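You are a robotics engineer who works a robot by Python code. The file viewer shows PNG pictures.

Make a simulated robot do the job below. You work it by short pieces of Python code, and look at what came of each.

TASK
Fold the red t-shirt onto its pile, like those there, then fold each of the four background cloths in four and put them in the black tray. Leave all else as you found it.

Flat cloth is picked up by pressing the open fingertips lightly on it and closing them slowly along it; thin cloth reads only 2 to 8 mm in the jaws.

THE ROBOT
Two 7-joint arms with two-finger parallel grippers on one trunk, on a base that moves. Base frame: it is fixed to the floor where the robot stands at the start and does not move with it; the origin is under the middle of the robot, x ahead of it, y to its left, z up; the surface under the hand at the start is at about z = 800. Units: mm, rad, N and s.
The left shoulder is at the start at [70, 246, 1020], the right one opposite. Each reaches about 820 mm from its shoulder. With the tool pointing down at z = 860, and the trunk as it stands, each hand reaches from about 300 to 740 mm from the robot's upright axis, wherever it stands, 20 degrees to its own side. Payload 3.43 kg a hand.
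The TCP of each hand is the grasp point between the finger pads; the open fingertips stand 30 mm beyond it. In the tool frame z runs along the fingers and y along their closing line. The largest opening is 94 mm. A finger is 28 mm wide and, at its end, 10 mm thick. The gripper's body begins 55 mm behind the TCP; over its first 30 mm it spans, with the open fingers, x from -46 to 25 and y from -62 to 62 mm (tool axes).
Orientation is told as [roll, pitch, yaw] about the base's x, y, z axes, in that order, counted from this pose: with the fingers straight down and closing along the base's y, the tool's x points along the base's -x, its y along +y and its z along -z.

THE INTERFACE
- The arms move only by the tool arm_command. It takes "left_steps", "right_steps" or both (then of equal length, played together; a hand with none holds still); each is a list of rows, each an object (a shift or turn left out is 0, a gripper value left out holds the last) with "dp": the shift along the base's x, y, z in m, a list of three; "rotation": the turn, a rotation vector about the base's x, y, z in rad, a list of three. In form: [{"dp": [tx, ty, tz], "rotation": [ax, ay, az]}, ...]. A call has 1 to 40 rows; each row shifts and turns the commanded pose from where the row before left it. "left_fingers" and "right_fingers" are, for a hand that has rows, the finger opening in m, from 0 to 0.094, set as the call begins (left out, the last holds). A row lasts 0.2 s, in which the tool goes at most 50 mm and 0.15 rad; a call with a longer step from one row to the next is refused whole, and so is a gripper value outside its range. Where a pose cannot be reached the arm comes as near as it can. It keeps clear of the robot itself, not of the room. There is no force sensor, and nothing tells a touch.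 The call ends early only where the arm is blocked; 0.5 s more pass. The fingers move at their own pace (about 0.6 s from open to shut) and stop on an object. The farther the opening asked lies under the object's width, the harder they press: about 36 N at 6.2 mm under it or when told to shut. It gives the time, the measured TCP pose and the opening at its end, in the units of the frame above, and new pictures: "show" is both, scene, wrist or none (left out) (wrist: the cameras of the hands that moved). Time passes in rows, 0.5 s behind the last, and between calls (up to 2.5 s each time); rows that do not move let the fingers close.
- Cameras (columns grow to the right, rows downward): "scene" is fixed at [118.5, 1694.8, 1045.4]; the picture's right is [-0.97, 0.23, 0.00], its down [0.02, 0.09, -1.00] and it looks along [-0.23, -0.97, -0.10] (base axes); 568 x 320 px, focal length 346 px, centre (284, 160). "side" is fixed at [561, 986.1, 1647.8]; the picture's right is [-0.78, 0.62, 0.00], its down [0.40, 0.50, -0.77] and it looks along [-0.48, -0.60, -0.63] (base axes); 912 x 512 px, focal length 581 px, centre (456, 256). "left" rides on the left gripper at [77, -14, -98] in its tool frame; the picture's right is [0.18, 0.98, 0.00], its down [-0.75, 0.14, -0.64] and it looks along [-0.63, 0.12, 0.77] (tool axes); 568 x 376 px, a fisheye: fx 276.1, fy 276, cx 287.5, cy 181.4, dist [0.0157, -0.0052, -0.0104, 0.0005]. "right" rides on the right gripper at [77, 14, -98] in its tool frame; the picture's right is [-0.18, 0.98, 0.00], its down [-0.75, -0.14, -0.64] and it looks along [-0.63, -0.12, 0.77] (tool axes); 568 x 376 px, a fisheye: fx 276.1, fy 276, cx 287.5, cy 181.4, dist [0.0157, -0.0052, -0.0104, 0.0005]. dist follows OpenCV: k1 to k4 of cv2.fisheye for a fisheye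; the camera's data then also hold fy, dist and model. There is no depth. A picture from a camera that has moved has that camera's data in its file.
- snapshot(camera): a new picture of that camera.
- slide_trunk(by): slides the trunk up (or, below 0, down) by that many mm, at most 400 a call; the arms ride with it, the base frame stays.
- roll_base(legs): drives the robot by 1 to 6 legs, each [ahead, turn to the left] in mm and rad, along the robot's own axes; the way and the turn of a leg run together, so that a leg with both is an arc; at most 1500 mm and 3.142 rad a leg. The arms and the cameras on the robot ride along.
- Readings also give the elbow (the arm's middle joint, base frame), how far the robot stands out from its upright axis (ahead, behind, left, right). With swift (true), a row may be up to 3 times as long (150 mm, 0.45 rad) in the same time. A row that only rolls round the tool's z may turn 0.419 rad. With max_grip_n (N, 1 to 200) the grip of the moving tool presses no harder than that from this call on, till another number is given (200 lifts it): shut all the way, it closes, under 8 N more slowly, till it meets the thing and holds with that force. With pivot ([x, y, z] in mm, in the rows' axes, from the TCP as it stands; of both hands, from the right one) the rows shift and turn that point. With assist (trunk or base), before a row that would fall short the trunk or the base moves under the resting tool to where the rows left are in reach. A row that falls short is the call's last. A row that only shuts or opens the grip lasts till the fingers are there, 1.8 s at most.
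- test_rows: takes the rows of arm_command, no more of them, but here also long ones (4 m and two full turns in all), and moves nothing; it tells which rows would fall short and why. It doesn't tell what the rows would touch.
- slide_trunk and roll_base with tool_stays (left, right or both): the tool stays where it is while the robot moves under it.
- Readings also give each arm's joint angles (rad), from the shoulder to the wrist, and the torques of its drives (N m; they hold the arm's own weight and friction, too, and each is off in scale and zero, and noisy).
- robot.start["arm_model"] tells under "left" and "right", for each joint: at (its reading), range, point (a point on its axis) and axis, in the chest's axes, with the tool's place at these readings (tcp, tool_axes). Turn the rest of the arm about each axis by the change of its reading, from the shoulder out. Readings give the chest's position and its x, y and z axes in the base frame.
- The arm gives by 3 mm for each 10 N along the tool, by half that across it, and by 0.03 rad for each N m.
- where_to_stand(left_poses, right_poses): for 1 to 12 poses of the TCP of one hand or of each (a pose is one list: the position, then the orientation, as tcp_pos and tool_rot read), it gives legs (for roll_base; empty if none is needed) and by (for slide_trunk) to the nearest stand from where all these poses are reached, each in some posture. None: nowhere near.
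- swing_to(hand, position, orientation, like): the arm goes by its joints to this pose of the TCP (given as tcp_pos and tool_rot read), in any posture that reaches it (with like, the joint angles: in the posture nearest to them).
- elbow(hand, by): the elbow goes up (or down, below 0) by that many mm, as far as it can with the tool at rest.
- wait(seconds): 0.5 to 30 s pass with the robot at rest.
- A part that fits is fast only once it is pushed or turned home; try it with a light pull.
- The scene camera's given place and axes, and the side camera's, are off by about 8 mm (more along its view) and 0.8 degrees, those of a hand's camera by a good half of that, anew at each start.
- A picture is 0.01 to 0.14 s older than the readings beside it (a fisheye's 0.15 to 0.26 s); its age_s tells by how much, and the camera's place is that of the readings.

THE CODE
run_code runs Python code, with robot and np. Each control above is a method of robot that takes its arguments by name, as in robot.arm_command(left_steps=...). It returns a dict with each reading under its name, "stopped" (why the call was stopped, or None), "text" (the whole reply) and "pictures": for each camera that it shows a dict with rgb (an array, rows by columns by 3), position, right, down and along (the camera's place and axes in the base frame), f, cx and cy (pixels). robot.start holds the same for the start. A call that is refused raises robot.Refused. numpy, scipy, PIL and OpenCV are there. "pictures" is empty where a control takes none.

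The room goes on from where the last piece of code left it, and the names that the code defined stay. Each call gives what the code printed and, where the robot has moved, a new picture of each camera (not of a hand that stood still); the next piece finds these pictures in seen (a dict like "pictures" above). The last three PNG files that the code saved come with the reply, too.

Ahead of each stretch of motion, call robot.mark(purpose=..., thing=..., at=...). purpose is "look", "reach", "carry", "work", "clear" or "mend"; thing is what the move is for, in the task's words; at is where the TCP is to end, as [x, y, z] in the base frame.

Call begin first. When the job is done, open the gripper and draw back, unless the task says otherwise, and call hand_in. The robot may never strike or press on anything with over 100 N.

Request:
begin()

```text
The code runs in /workdir/runs/start0.
clock: 0.0
left_tcp_pos: [401.2, 428.4, 1026.0]
left_tool_rot: [-0.001, 0.0, 0.001]
left_grip_width: 93.7
left_joint angles: [2.958, -0.124, -0.63, 1.852, 0.637, -1.447, -0.271]
left_joint torques: [9.76, -3.06, -2.14, -7.82, 0.12, 0.09, -0.02]
left_elbow: [144.7, 227.6, 1300.3]
right_tcp_pos: [357.7, 22.0, 999.7]
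right_tool_rot: [0.0, 0.001, 0.002]
right_grip_width: 93.8
right_joint angles: [2.932, -0.028, 0.815, 1.84, 0.232, -1.346, 1.248]
right_joint torques: [8.76, 7.48, 0.47, -6.98, 0.01, -0.08, -0.06]
right_elbow: [148.4, -214.5, 1299.9]
trunk travel left (down, up): [-600.0, 240.0]
robot x, y, heading: [0.8, -2.0, -0.002]
stands out: [452.0, 272.0, 490.0, 312.0]
chest position: [-0.4, 0.4, 1023.8]
chest axes: [[1.0, 0.0, -0.0001], [0.0, 1.0, -0.0001], [0.0001, 0.0001, 1.0]]
at 0 s; pictures: scene, right, left, side
```

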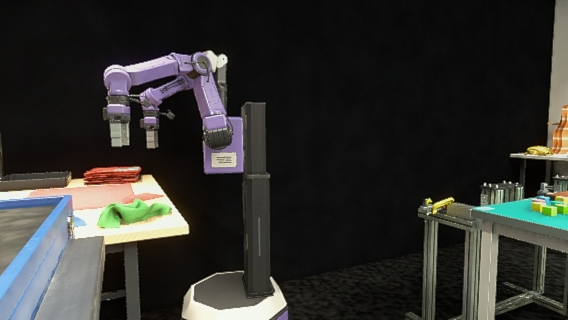

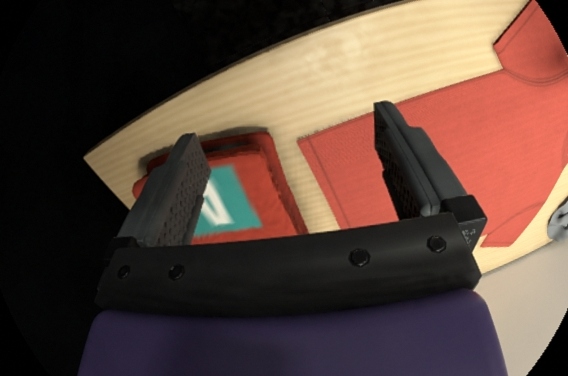

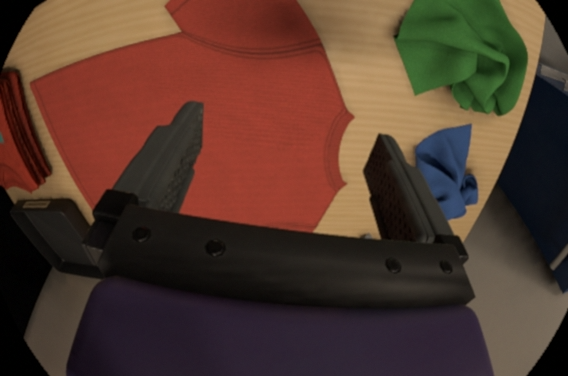

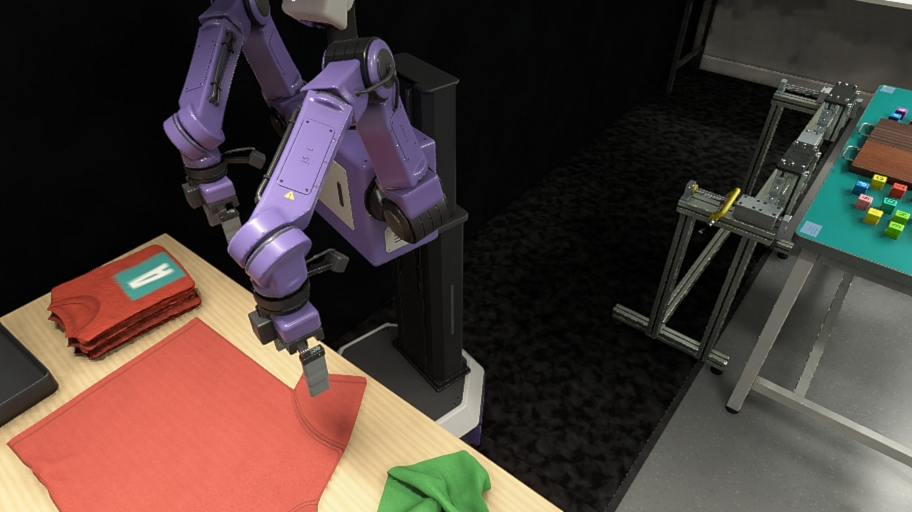

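```python
import cv2, os
from PIL import Image
print(robot.start.keys())
P=robot.start['pictures']
for k,v in P.items():
    print(k,{kk:(vv if kk!='rgb' else vv.shape) for kk,vv in v.items()})
print(robot.start['arm_model'])
print(robot.start['text'])
def save(name,img,s=1):
    if s!=1: img=cv2.resize(img,None,fx=s,fy=s,interpolation=cv2.INTER_CUBIC)
    Image.fromarray(img).save(name)
save('a.png',P['scene']['rgb'],3)
save('b.png',P['left']['rgb'],2.5)
save('c.png',P['right']['rgb'],2.5)
print(os.getcwd(),os.listdir('.'))
```

```text
dict_keys(['stopped', 'text', 'clock', 'left_tcp_pos', 'left_tool_rot', 'left_grip_width', 'left_joint angles', 'left_joint torques', 'left_elbow', 'right_tcp_pos', 'right_tool_rot', 'right_grip_width', 'right_joint angles', 'right_joint torques', 'right_elbow', 'trunk travel left (down, up)', 'robot x, y, heading', 'stands out', 'chest position', 'chest axes', 'pictures', 'arm_model'])
scene {'position': array([ 118.5, 1694.8, 1045.4]), 'right': array([-0.9726,  0.2324,  0.    ]), 'down': array([ 0.0223,  0.0935, -0.9954]), 'along': array([-0.2313, -0.9681, -0.0962]), 'f': 345.9, 'cx': 284.0, 'cy': 160.0, 'age_s': 0.085, 'rgb': (320, 568, 3)}
right {'position': array([ 279.3,   36.7, 1096.1]), 'right': array([0.1828, 0.9831, 0.0028]), 'down': array([ 0.7533, -0.1419,  0.6422]), 'along': array([ 0.6317, -0.1153, -0.7665]), 'f': 276.1, 'cx': 287.5, 'cy': 181.4, 'fy': 276.0, 'dist': array([ 0.0157, -0.0052, -0.0104,  0.0005]), 'model': 'fisheye', 'age_s': 0.254, 'rgb': (376, 568, 3)}
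left {'position': array([ 323.6,  413.8, 1122.1]), 'right': array([-0.1828,  0.9831,  0.001 ]), 'down': array([0.7536, 0.1395, 0.6425]), 'along': array([ 0.6315,  0.1181, -0.7664]), 'f': 276.1, 'cx': 287.5, 'cy': 181.4, 'fy': 276.0, 'dist': array([ 0.0157, -0.0052, -0.0104,  0.0005]), 'model': 'fisheye', 'age_s': 0.185, 'rgb': (376, 568, 3)}
side {'position': array([ 561. ,  986.1, 1647.8]), 'right': array([-0.7819,  0.6234,  0.    ]), 'down': array([ 0.3953,  0.4959, -0.7732]), 'along': array([-0.482 , -0.6046, -0.6341]), 'f': 581.3, 'cx': 456.0, 'cy': 256.0, 'age_s': 0.067, 'rgb': (512, 912, 3)}
{'left': {'at': [2.95816, -0.12392, -0.62937, 1.8511, 0.63652, -1.44653, -0.27088], 'range': [[-1.15192, 2.96706], [-0.40143, 2.56563], [-2.56563, 2.56563], [0.03491, 2.51327], [-2.86234, 2.86234], [-2.86234, 2.86234], [-3.00197, 3.00197]], 'point': [[69.9, 176.9, -2.9], [69.9, 246.2, -2.9], [85.6, 235.4, 81.9], [146.2, 227.7, 277.4], [235.8, 292.7, 267.9], [401.0, 428.1, 189.9], [401.0, 428.1, 134.9]], 'axis': [[0.0, -1.0, -0.0001], [-0.9833, 0.0, 0.1822], [-0.1808, 0.1237, -0.9757], [-0.5605, 0.8022, 0.2056], [-0.7266, -0.5955, 0.3428], [0.2315, -0.8344, 0.5001], [-0.0003, -0.0001, 1.0]], 'slides': [False, False, False, False, False, False, False], 'tcp': [401.1, 428.1, -0.1], 'tool_axes': [[-1.0, 0.0001, -0.0003], [0.0001, 1.0, 0.0001], [0.0003, 0.0001, -1.0]]}, 'right': {'at': [2.93198, -0.02827, 0.81577, 1.83975, 0.233, -1.34617, 1.24721], 'range': [[-1.15192, 2.96706], [-0.40143, 2.56563], [-2.56563, 2.56563], [0.03491, 2.51327], [-2.86234, 2.86234], [-2.86234, 2.86234], [-3.00197, 3.00197]], 'point': [[69.9, -177.2, -2.9], [69.9, -246.4, -3.0], [88.0, -244.0, 82.0], [149.8, -216.7, 275.3], [223.8, -135.8, 257.4], [357.3, 22.1, 162.7], [357.3, 22.1, 107.7]], 'axis': [[0.0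, -1.0, -0.0001], [0.9781, 0.0, -0.2079], [0.2079, 0.0282, 0.9778], [-0.7164, 0.685, 0.1326], [0.5869, 0.6943, -0.4166], [0.8216, -0.274, -0.4999], [0.0005, 0.0005, -1.0]], 'slides': [False, False, False, False, False, False, False], 'tcp': [357.4, 22.2, -27.3], 'tool_axes': [[-1.0, -0.0013, -0.0005], [-0.0013, 1.0, 0.0005], [0.0005, 0.0005, -1.0]]}}
clock: 0.0
left_tcp_pos: [401.2, 428.4, 1026.0]
left_tool_rot: [-0.001, 0.0, 0.001]
left_grip_width: 93.7
left_joint angles: [2.958, -0.124, -0.63, 1.852, 0.637, -1.447, -0.271]
left_joint torques: [9.76, -3.06, -2.14, -7.82, 0.12, 0.09, -0.02]
left_elbow: [144.7, 227.6, 1300.3]
right_tcp_pos: [357.7, 22.0, 999.7]
right_tool_rot: [0.0, 0.001, 0.002]
right_grip_width: 93.8
right_joint angles: [2.932, -0.028, 0.815, 1.84, 0.232, -1.346, 1.248]
right_joint torques: [8.76, 7.48, 0.47, -6.98, 0.01, -0.08, -0.06]
right_elbow: [148.4, -214.5, 1299.9]
trunk travel left (down, up): [-600.0, 240.0]
robot x, y, heading: [0.8, -2.0, -0.002]
stands out: [452.0, 272.0, 490.0, 312.0]
chest position: [-0.4, 0.4, 1023.8]
chest axes: [[1.0, 0.0, -0.0001], [0.0, 1.0, -0.0001], [0.0001, 0.0001, 1.0]]
/workdir/runs/start0 ['now.json', '.link', '.new', 'a.png', '.mark', 'c.png', '.shown', 'printed.txt', 'pics', 'b.png']
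at 0 s; pictures: a.png, b.png, c.png
```

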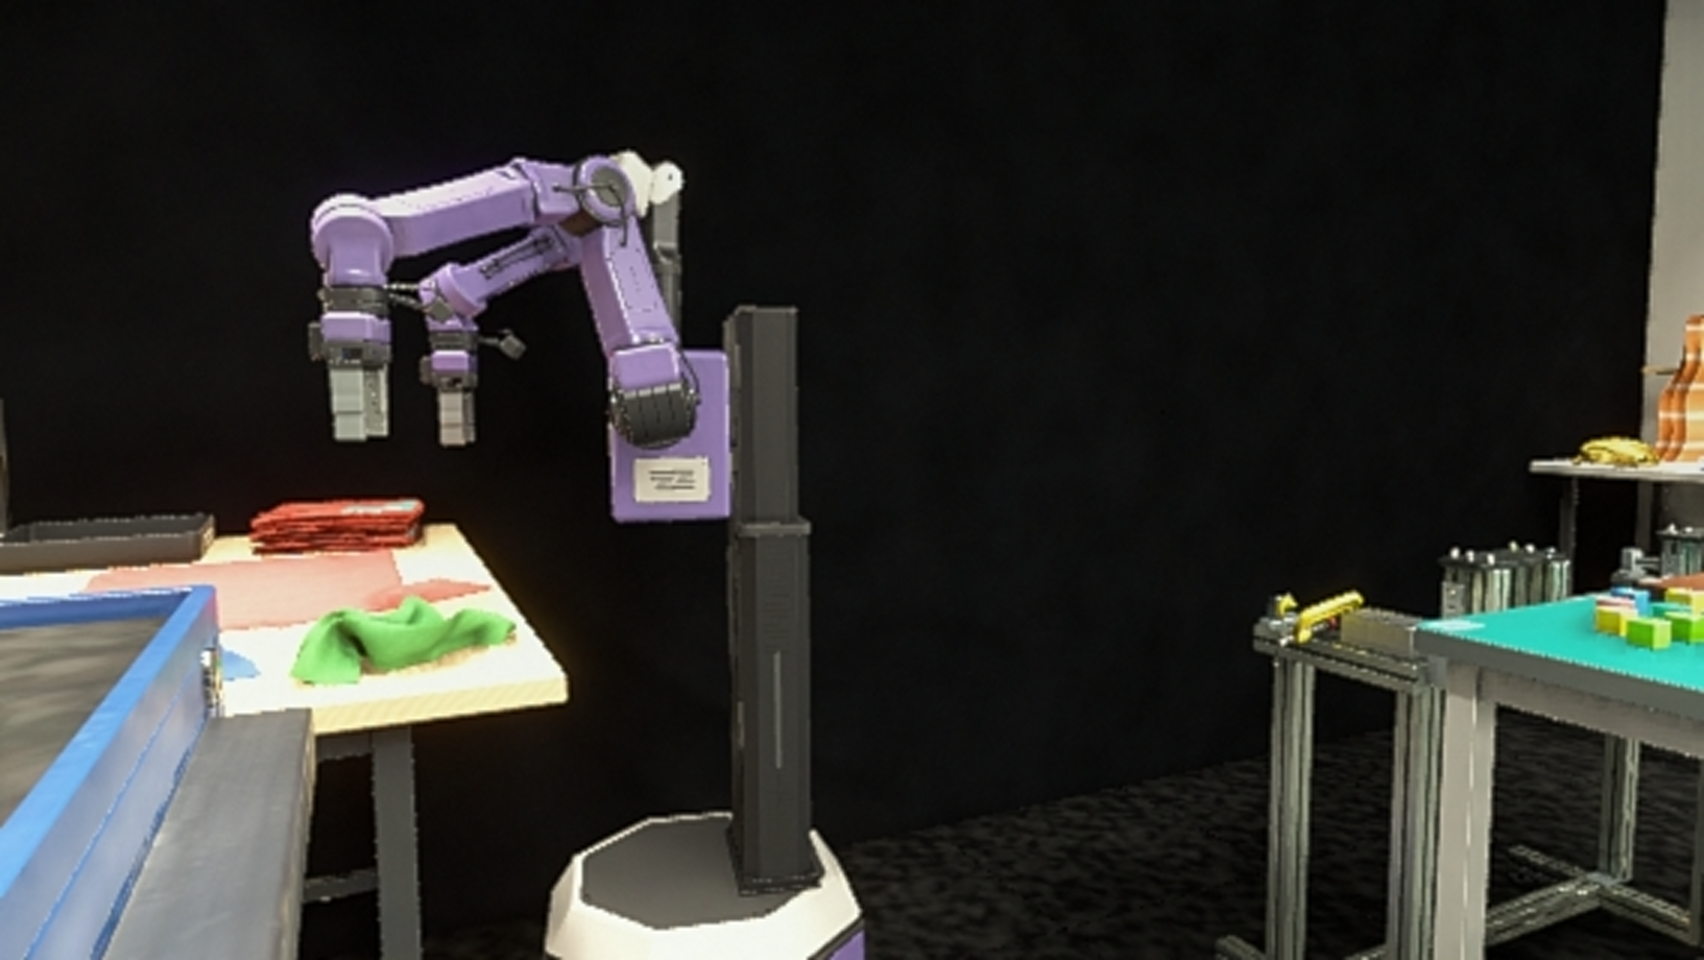

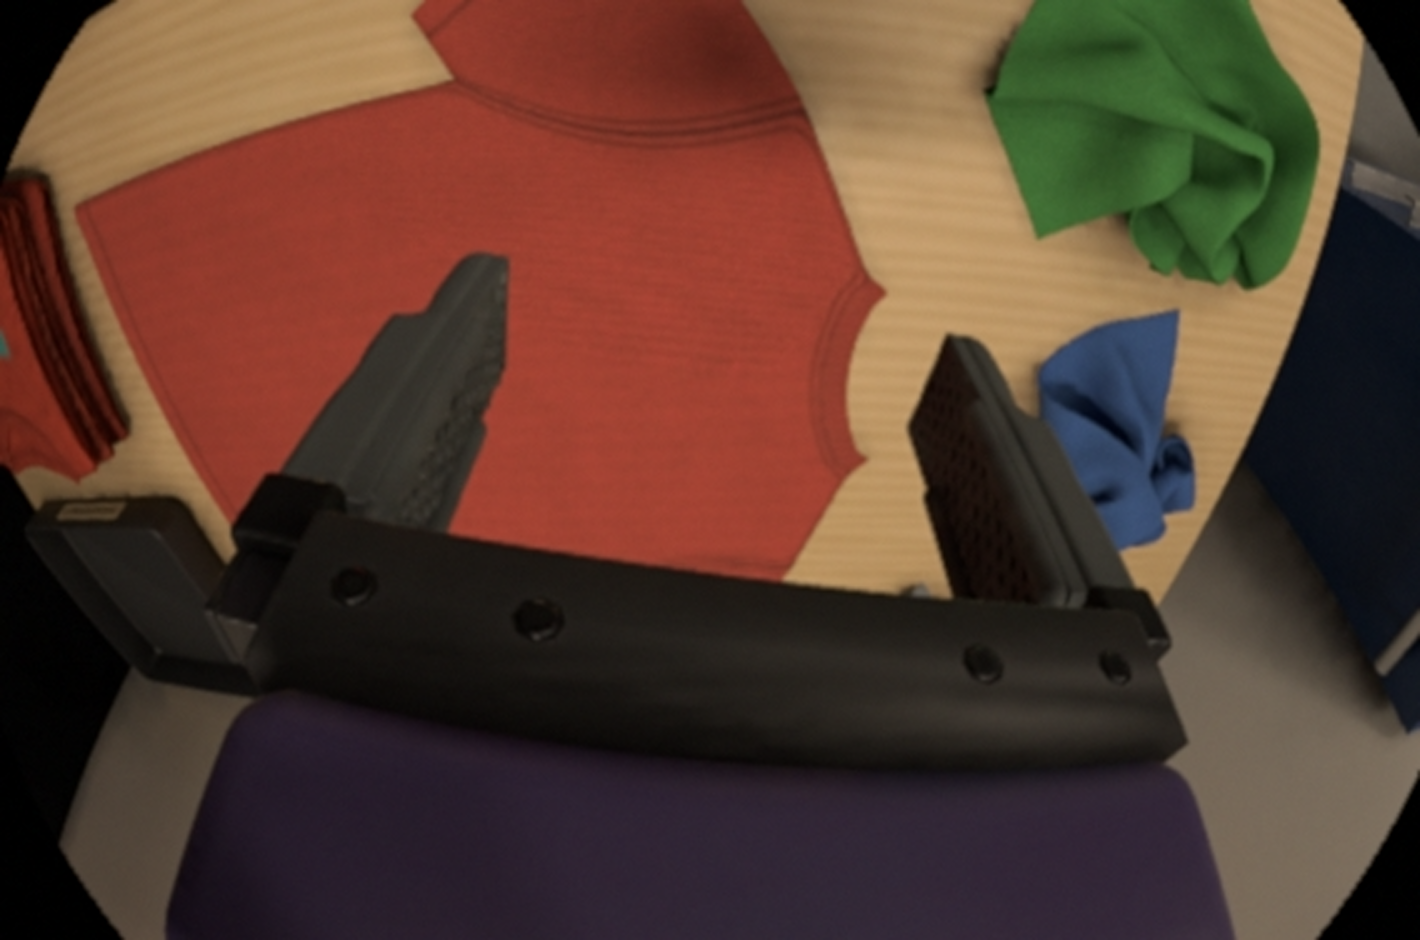

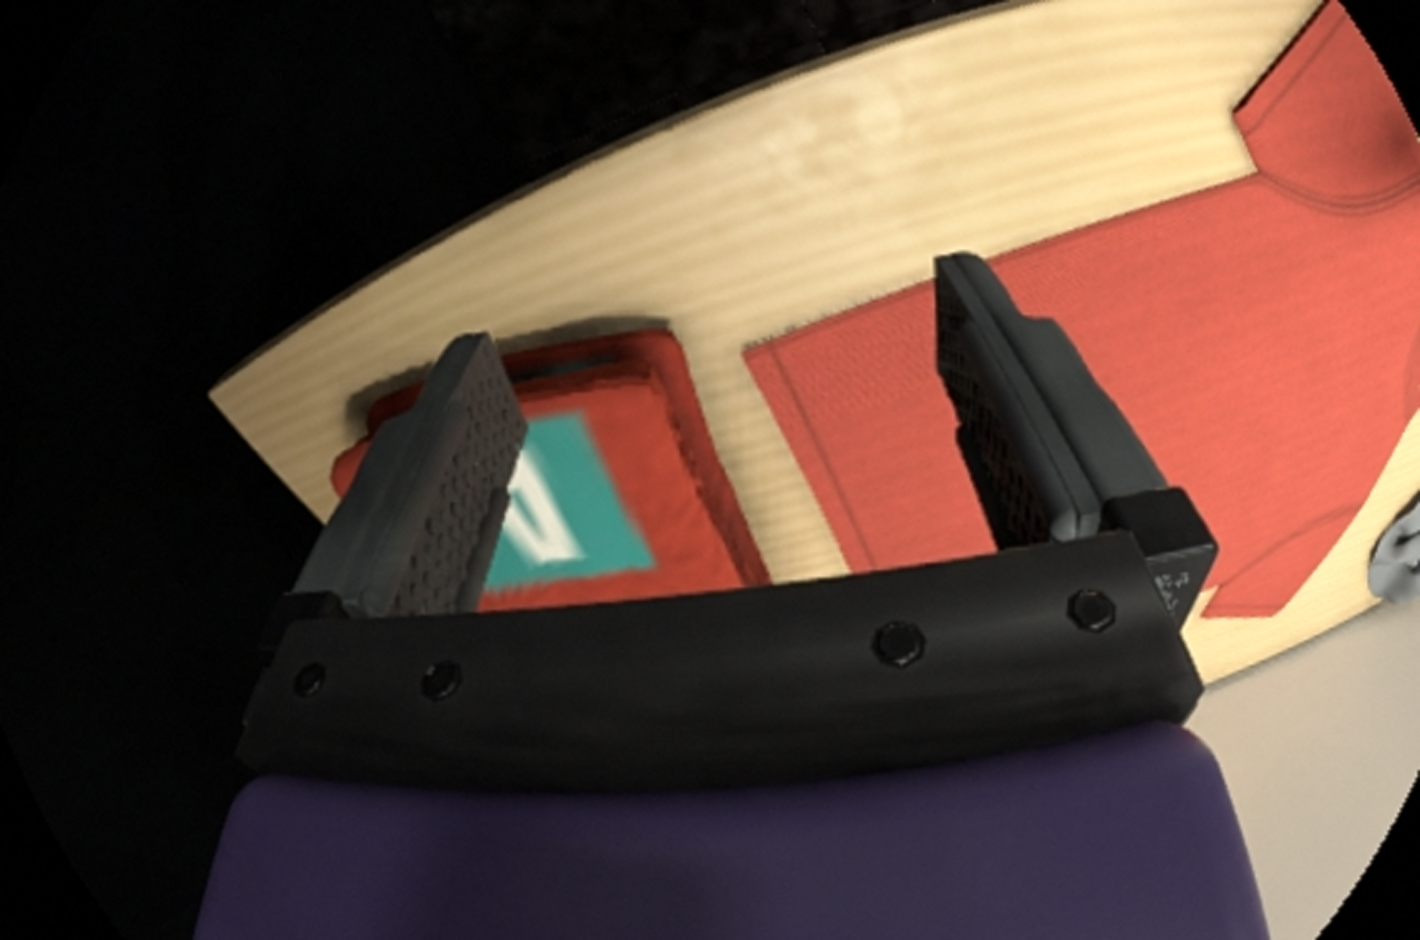

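```python
def proj(c,X):
    X=np.asarray(X,float); d=X-np.array(c['position'])
    x=d@np.array(c['right']); y=d@np.array(c['down']); z=d@np.array(c['along'])
    if c.get('model')=='fisheye':
        r=np.hypot(x,y); th=np.arctan2(r,z); k=c['dist']
        td=th*(1+k[0]*th**2+k[1]*th**4+k[2]*th**6+k[3]*th**8)
        s=td/np.maximum(r,1e-9)
        u=c['cx']+c['f']*x*s; v=c['cy']+c['fy']*y*s
        bad=th>1.25
    else:
        u=c['cx']+c['f']*x/z; v=c['cy']+c['f']*y/z; bad=z<=0
    u=np.where(bad,-1000,u); v=np.where(bad,-1000,v)
    return np.stack([u,v],-1)
def ray(c,u,v):
    if c.get('model')=='fisheye':
        a=(u-c['cx'])/c['f']; b=(v-c['cy'])/c['fy']; td=np.hypot(a,b); k=c['dist']; th=td
        for _ in range(30):
            th=td/(1+k[0]*th**2+k[1]*th**4+k[2]*th**6+k[3]*th**8)
        s=np.sin(th)/max(td,1e-9); d=np.array([a*s,b*s,np.cos(th)])
    else:
        d=np.array([(u-c['cx'])/c['f'],(v-c['cy'])/c['f'],1.])
    D=d[0]*np.array(c['right'])+d[1]*np.array(c['down'])+d[2]*np.array(c['along'])
    return D/np.linalg.norm(D)
def bp(c,u,v,z=800):
    D=ray(c,u,v); p=np.array(c['position']); return p+D*(z-p[2])/D[2]
def tri(obs):
    A=np.zeros((3,3)); b=np.zeros(3)
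    for c,u,v in obs:
        D=ray(c,u,v); M=np.eye(3)-np.outer(D,D); A+=M; b+=M@np.array(c['position'])
    X=np.linalg.solve(A,b)
    return X,[float(np.linalg.norm(np.cross(X-np.array(c['position']),ray(c,u,v)))) for c,u,v in obs]
def ortho(c,xr=(150,1150),yr=(-500,1000),z=800,s=1.0,grid=100,name=None,marks=()):
    # up = +x, left = +y
    xs=np.arange(xr[1],xr[0],-1/s); ys=np.arange(yr[1],yr[0],-1/s)
    Y,X=np.meshgrid(ys,xs); uv=proj(c,np.stack([X,Y,np.full_like(X,z)],-1)).astype(np.float32)
    im=cv2.remap(np.ascontiguousarray(c['rgb']),uv[...,0],uv[...,1],cv2.INTER_CUBIC)
    if grid:
        ov=im.copy()
        for x in range(int(np.ceil(xr[0]/grid))*grid,int(xr[1])+1,grid):
            r=int((xr[1]-x)*s); cv2.line(ov,(0,r),(im.shape[1],r),(0,255,255),1)
        for y in range(int(np.ceil(yr[0]/grid))*grid,int(yr[1])+1,grid):
            q=int((yr[1]-y)*s); cv2.line(ov,(q,0),(q,im.shape[0]),(0,255,255),1)
        im=cv2.addWeighted(im,.7,ov,.3,0)
        for x in range(int(np.ceil(xr[0]/grid))*grid,int(xr[1])+1,grid):
            r=int((xr[1]-x)*s); cv2.putText(im,str(x),(2,r-2),0,.45,(255,255,0),1)
        for y in range(int(np.ceil(yr[0]/grid))*grid,int(yr[1])+1,grid):
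            q=int((yr[1]-y)*s); cv2.putText(im,str(y),(q+2,12),0,.45,(255,255,0),1)
    for m in marks:
        cv2.drawMarker(im,(int((yr[1]-m[1])*s),int((xr[1]-m[0])*s)),(255,255,255),cv2.MARKER_CROSS,12,1)
    if name: Image.fromarray(im).save(name)
    return im
P0=P
ortho(P['left'],xr=(150,1250),name='a.png');ortho(P['right'],xr=(150,1250),name='b.png');ortho(P['side'],xr=(150,1250),name='c.png');
```

```text
at 0 s; pictures: a.png, b.png, c.png
```

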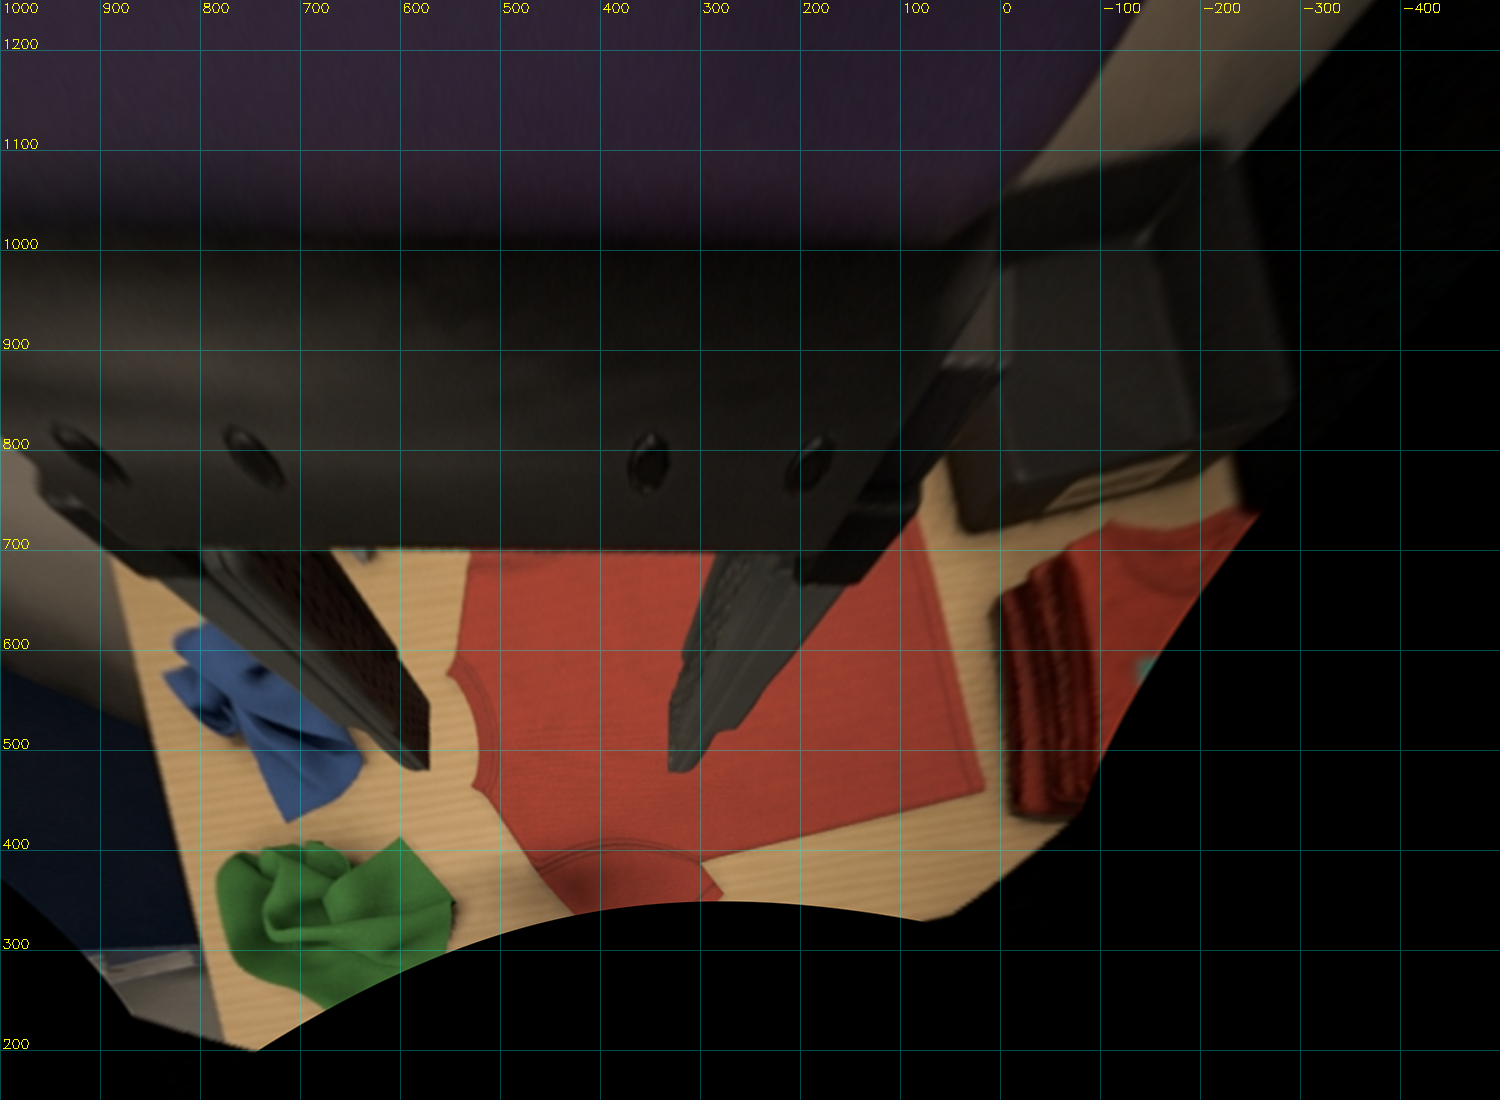

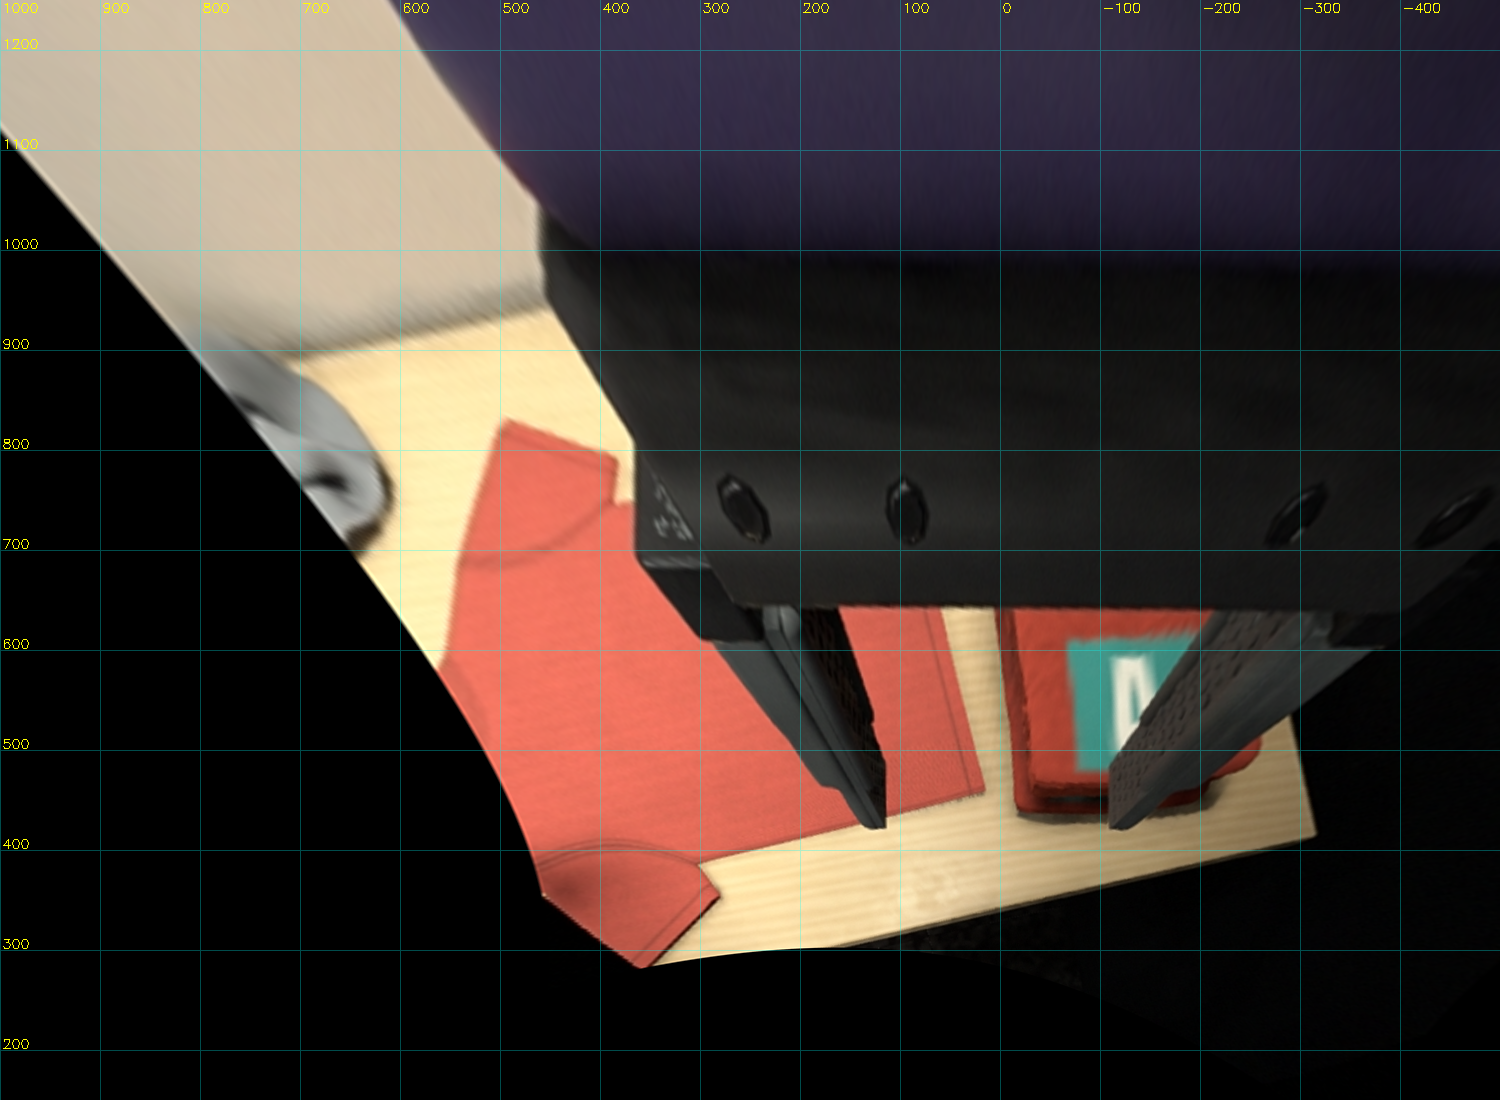

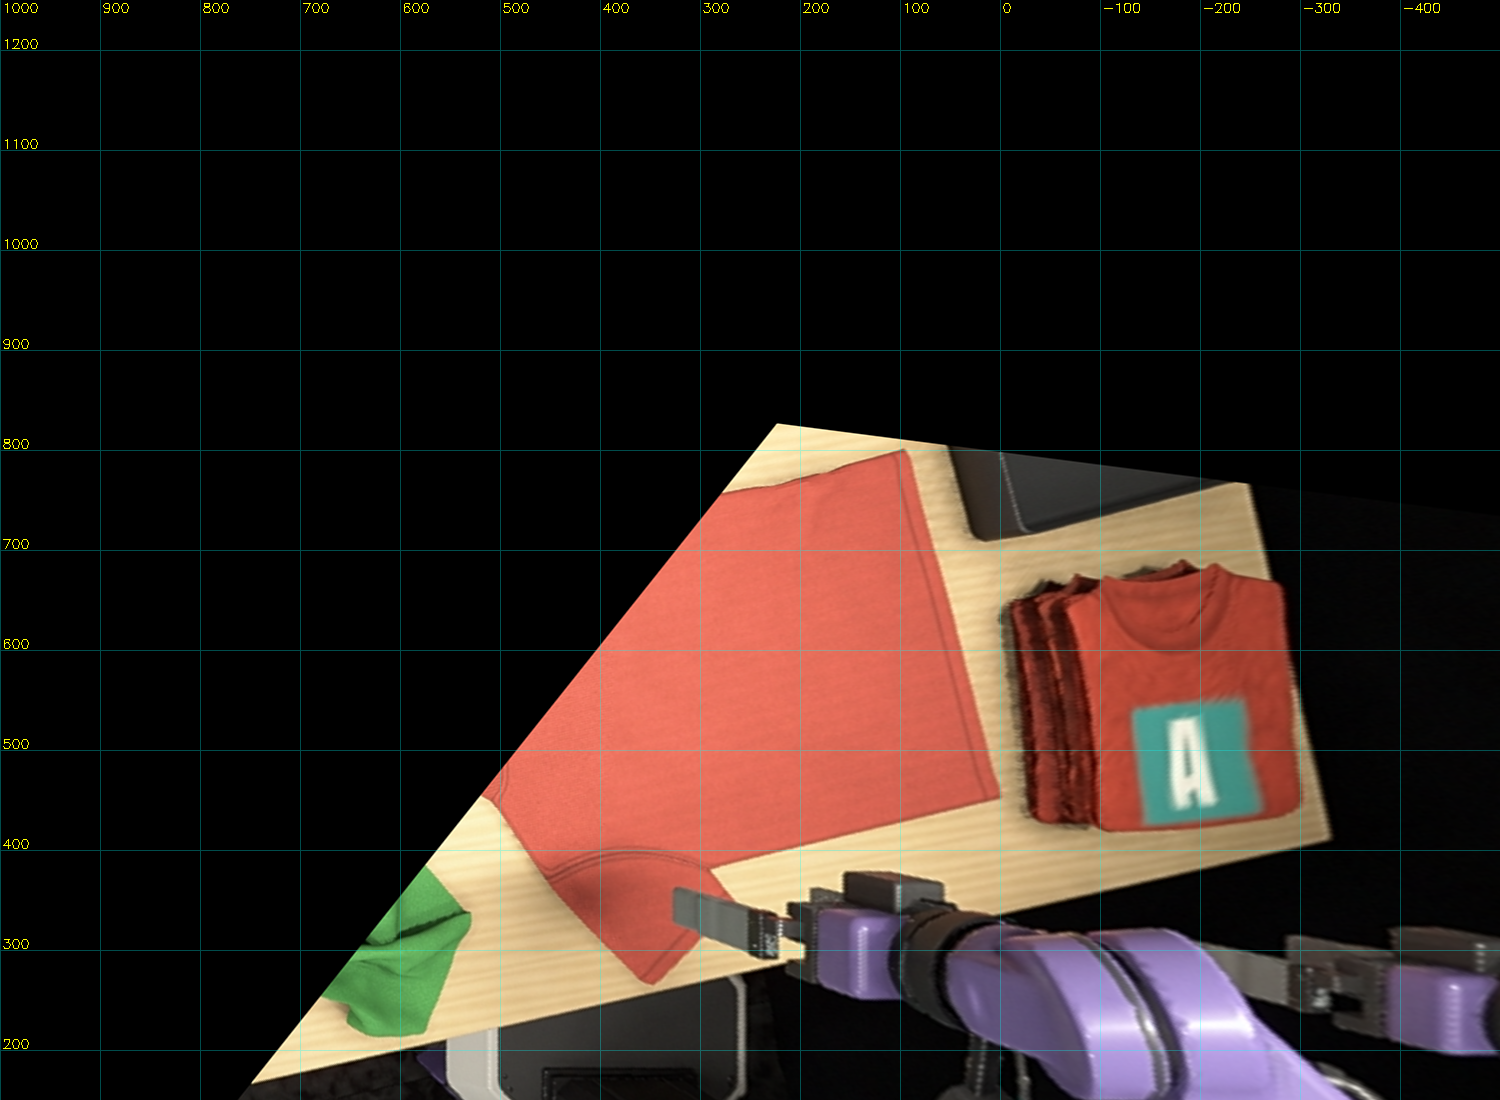

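```python
save('a.png',P['side']['rgb'][215:385,20:240],7)
save('b.png',P['scene']['rgb'][150:250,0:200],8)
save('c.png',P['scene']['rgb'][90:240,400:568],7)
```

```text
at 0 s; pictures: a.png, b.png, c.png
```

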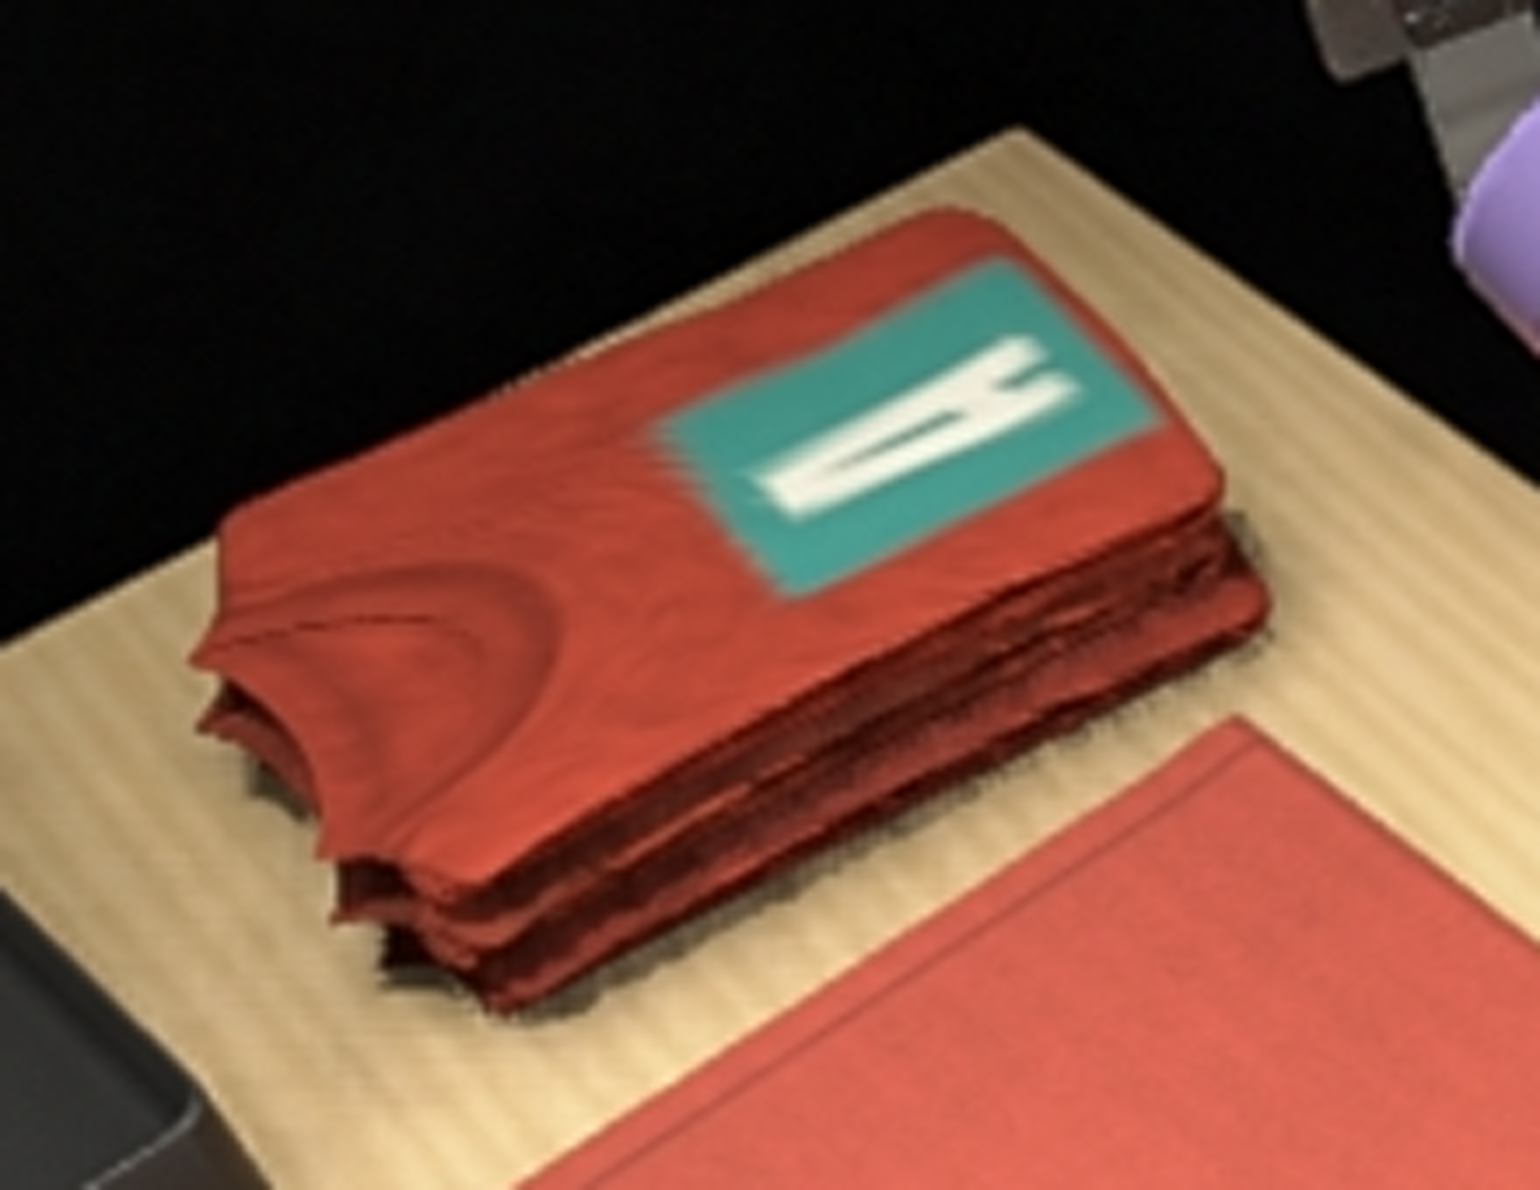

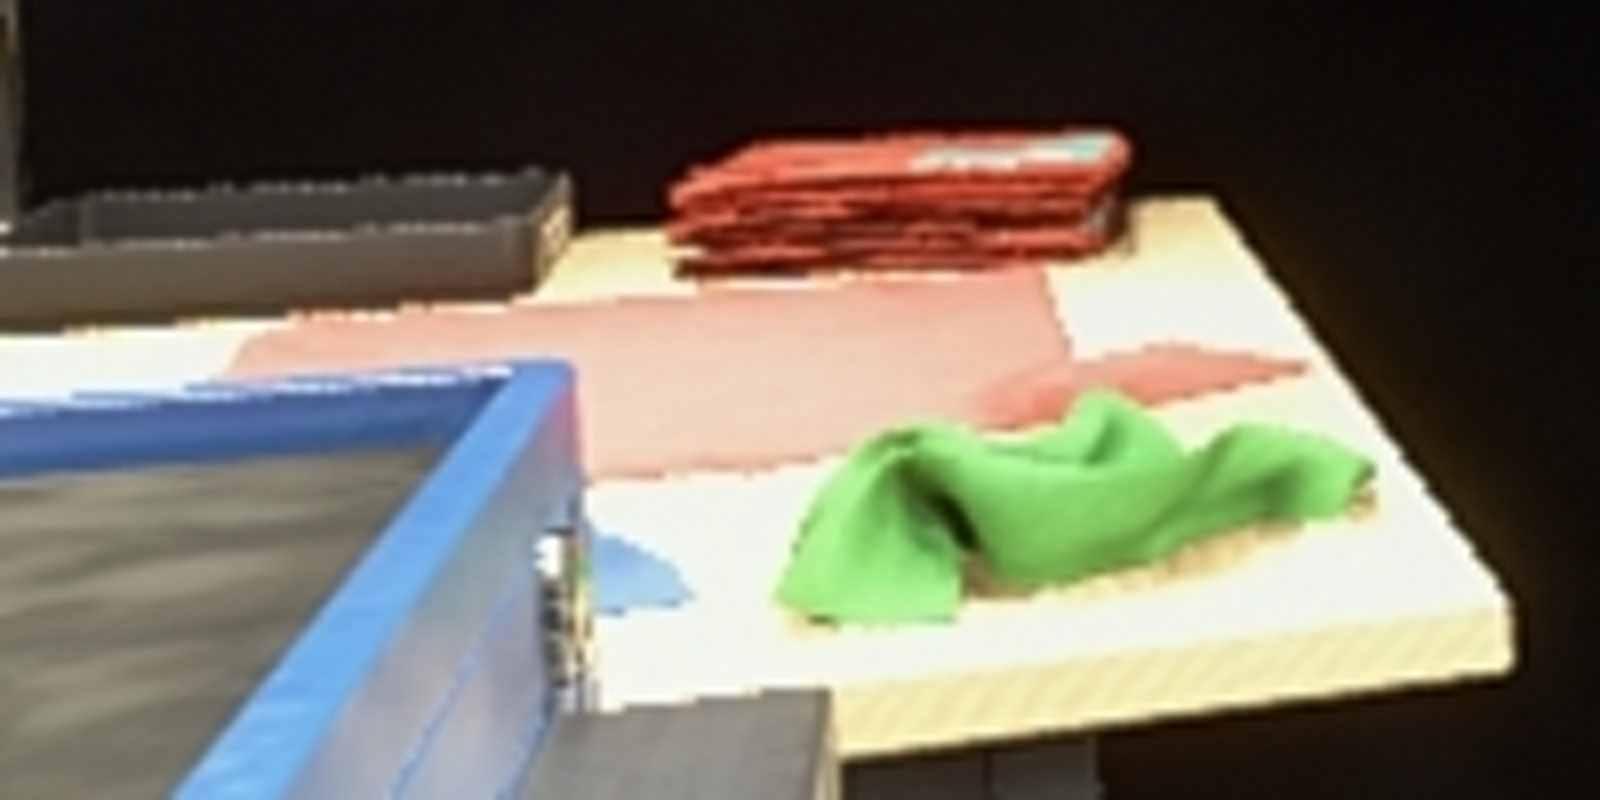

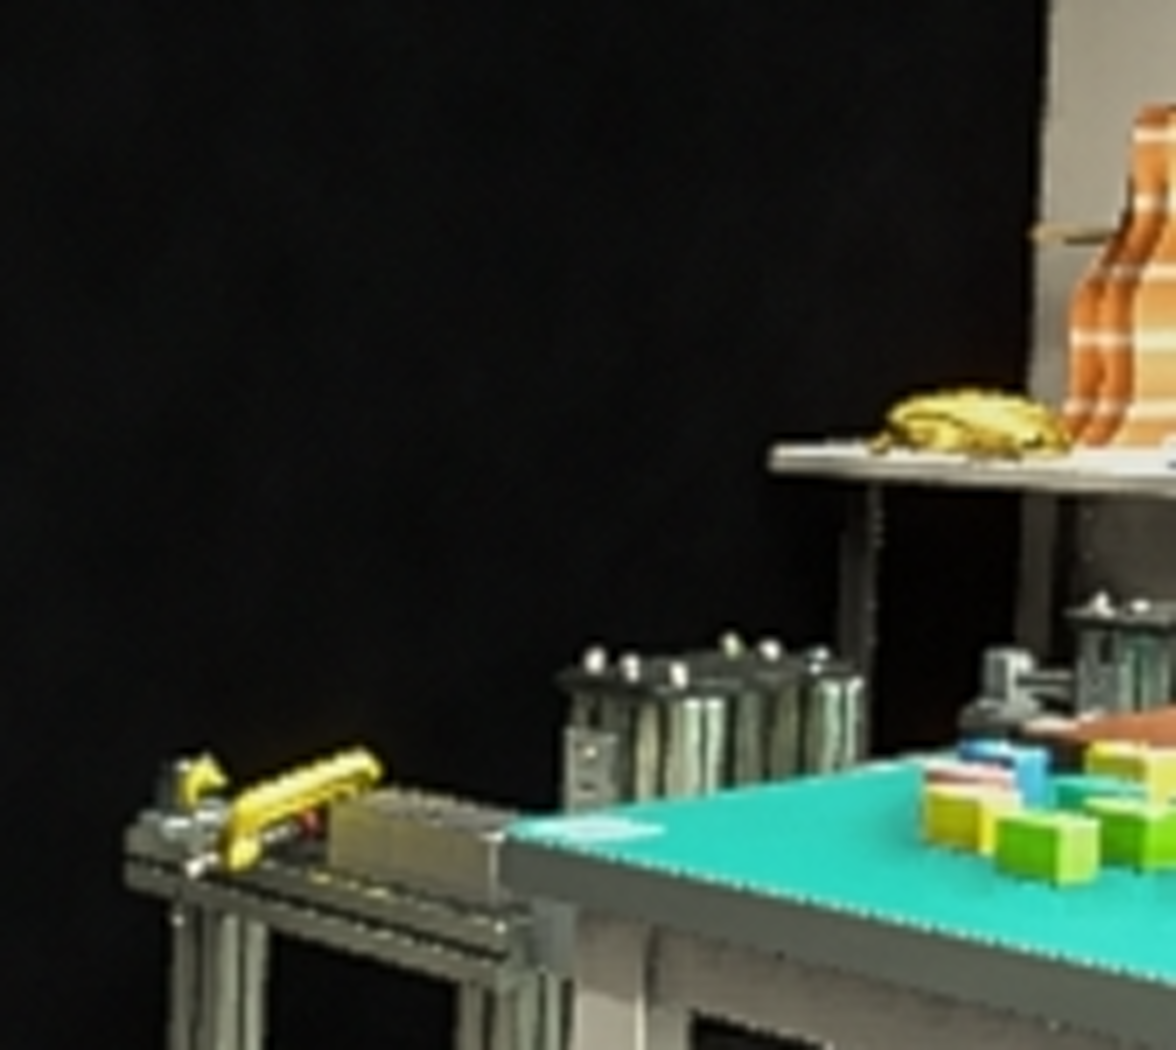

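```python
from scipy.spatial.transform import Rotation as Rot
from scipy.optimize import least_squares
L,Rr,S,SC=P0['left'],P0['right'],P0['side'],P0['scene']
def z25(u,v): return ((u+.5)/2.5-.5,(v+.5)/2.5-.5)
print('hem',tri([(L,*z25(76,208)),(Rr,*z25(742,352))]))
print('armpit',tri([(L,*z25(455,81)),(Rr,*z25(1257,172))]))
print('sleeve',tri([(L,*z25(413,15)),(Rr,*z25(1234,112))]))
pts=[(bp(Rr,*z25(742,352)),(196.5,317)),(bp(Rr,*z25(1257,172)),(294,390)),(bp(Rr,*z25(209,394)),(165.3,233)),(bp(L,*z25(886,293)),None),(bp(Rr,*z25(1335,0)),None)]
for p,uv in pts: print(p, proj(S,p), uv)
save('a.png',S['rgb'][300:512,0:560],3)
```

```text
hem (array([461.44239799,  15.2466001 , 797.69033358]), [0.3177089834088628, 0.3177089834088831])
armpit (array([387.14782457, 301.67496176, 801.20326533]), [1.1332380449519432, 1.1332380449518715])
sleeve (array([354.79479261, 279.19838018, 802.86256988]), [1.620092001481106, 1.6200920014811473])
[459.66680359  15.46647479 800.        ] [195.4625843 322.4520786] (196.5, 317)
[386.3938053  302.65398873 800.        ] [293.37843502 395.05450523] (294, 390)
[ 415.32568638 -314.16799985  800.        ] [165.4705975  236.45481822] (165.3, 233)
[464.41148171 529.20189524 800.        ] [314.58609809 520.00910881] None
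[282.42612699 358.59519134 800.        ] [360.13360341 385.51371138] None
at 0 s; pictures: a.png
```

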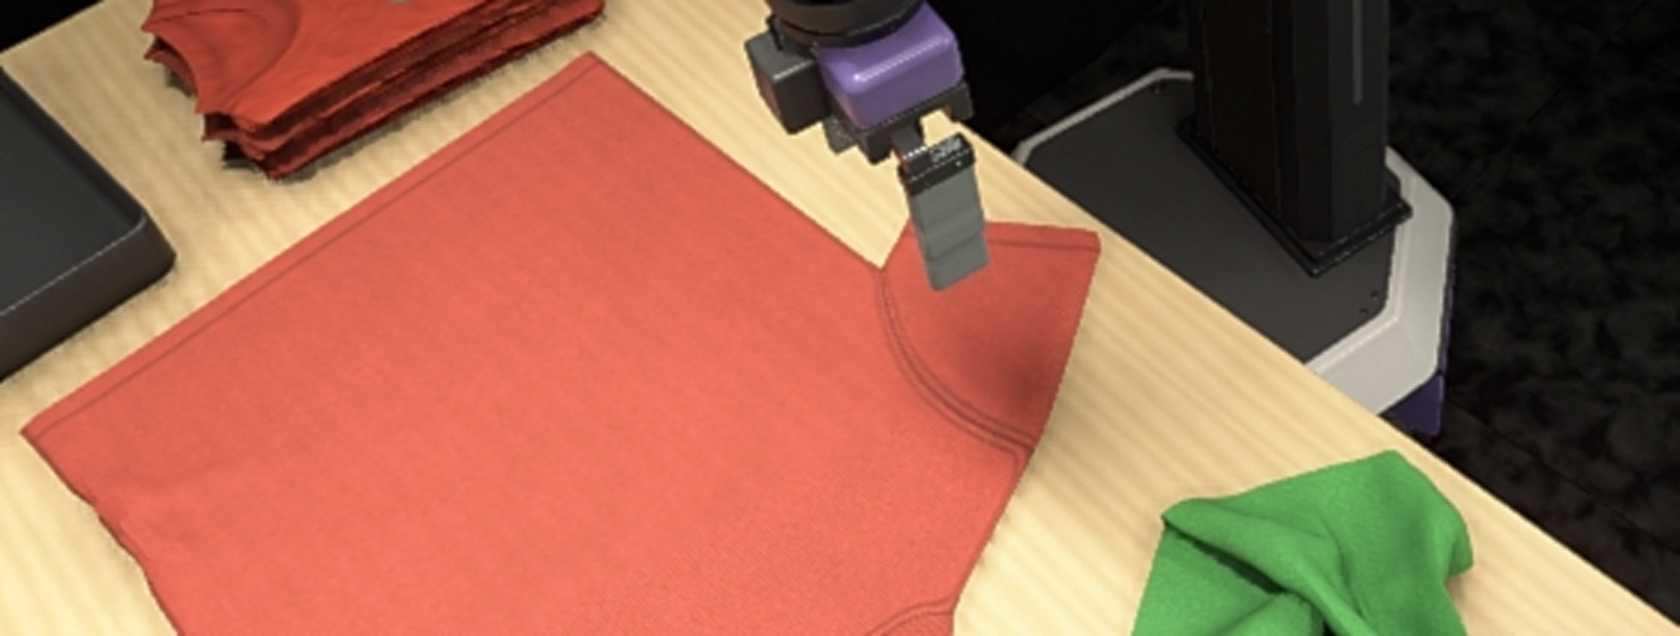

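```python
def z3(u,v): return ((u+.5)/3-.5,(v+.5)/3-.5+300)
cp=[(np.array([459.5,15.4,801]),z3(589,51)),(np.array([387,301.7,801]),z3(881,269)),(np.array([415,-314,800]),(165.1,232.7)),(bp(L,*z25(806,108),801),z3(1038,446)),(bp(L,*z25(864,271),801),z3(954,607))]
def adj(c,p):
    c=dict(c); R=Rot.from_rotvec(p[:3]).as_matrix()
    for k in('right','down','along'): c[k]=R@np.array(c[k])
    c['position']=np.array(c['position'])+p[3:6]; return c
def res(p):
    c=adj(S,p); return np.concatenate([np.concatenate([proj(c,X)-uv for X,uv in cp]),p[:3]/0.014*.7,p[3:6]/8*.7])
sol=least_squares(res,np.zeros(6),x_scale=[.01]*3+[8]*3); SIDEP=sol.x; print(SIDEP,res(SIDEP).round(1))
def side(c): return adj(c,SIDEP)
S2=side(S)
# table frame
a=bp(S2,165.1,232.7); b=bp(S2,*z3(1680,632)); print(a,b); TH=np.arctan2(a[0]-b[0],b[1]-a[1]); print(TH,np.degrees(TH))
print('print',tri([(S2,185.3,274.6),(Rr,*z25(583,412))]),tri([(S2,132.5,300.3),(Rr,*z25(655,567))]))
```

```text
[ 1.13216254e-03 -1.00286391e-02 -4.84740978e-03  4.39998859e-01
  6.40855379e-01 -7.00709367e+00] [-0.2  0.7  0.7 -0.6 -0.  -0.4 -0.7  1.4  0.3 -1.   0.1 -0.5 -0.2  0.
  0.1 -0.6]
[ 415.52267391 -312.52011508  800.        ] [182.80684388 751.66779465 800.        ]
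0.21529019401332228 12.33521948751603
print (array([439.95878719, -52.17730931, 859.02354273]), [0.42393131142361495, 0.42393131142385543]) (array([545.90942996, -46.41715051, 856.42573345]), [1.1793900586619543, 1.1793900586619555])
at 0 s; pictures: none, as the robot has not moved
```

```python
TH=0.219
EU=np.array([np.cos(TH),np.sin(TH),0]); EV=np.array([-np.sin(TH),np.cos(TH),0]); EZ=np.array([0,0,1.])
def W(u,v,z=800): return u*EU+v*EV+z*EZ
def T(X): X=np.asarray(X,float); return np.stack([X@EU,X@EV,X[...,2]],-1)
def tmap(c,ur=(300,1080),vr=(-420,740),z=800,s=1.25,grid=50,name=None,marks=(),gain=1.0):
    us=ur[1]-np.arange(int((ur[1]-ur[0])*s))/s; vs=vr[1]-np.arange(int((vr[1]-vr[0])*s))/s
    V,U=np.meshgrid(vs,us); X=U[...,None]*EU+V[...,None]*EV+z*EZ
    uv=proj(c,X).astype(np.float32)
    im=cv2.remap(np.ascontiguousarray(c['rgb']),uv[...,0],uv[...,1],cv2.INTER_CUBIC)
    if gain!=1: im=(255*(im/255.)**(1/gain)).astype(np.uint8)
    if grid:
        ov=im.copy()
        UU=range(int(np.ceil(ur[0]/grid))*grid,int(ur[1])+1,grid); VV=range(int(np.ceil(vr[0]/grid))*grid,int(vr[1])+1,grid)
        for x in UU:
            r=int(round((ur[1]-x)*s)); cv2.line(ov,(0,r),(im.shape[1],r),(0,255,255),1)
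        for y in VV:
            q=int(round((vr[1]-y)*s)); cv2.line(ov,(q,0),(q,im.shape[0]),(0,255,255),1)
        im=cv2.addWeighted(im,.75,ov,.25,0)
        for x in UU:
            r=int((ur[1]-x)*s); cv2.putText(im,str(x),(2,r-2),0,.45,(255,255,0),1)
        for y in VV:
            q=int((vr[1]-y)*s); cv2.putText(im,str(y),(q+2,12),0,.45,(255,255,0),1)
    for m in marks:
        cv2.drawMarker(im,(int((vr[1]-m[1])*s),int((ur[1]-m[0])*s)),(255,255,255),cv2.MARKER_CROSS,12,1)
    if name: Image.fromarray(im).save(name)
    return im
a=tmap(S2);b=tmap(L);c=tmap(Rr)
save('a.png',np.maximum(np.maximum(a//1,0)*(np.arange(a.shape[0])[:,None,None]<0),np.maximum(b,c)).astype(np.uint8))
save('b.png',a)
tmap(S2,ur=(350,750),vr=(-400,0),z=857,s=2.5,name='c.png');
```

```text
at 0 s; pictures: a.png, b.png, c.png
```

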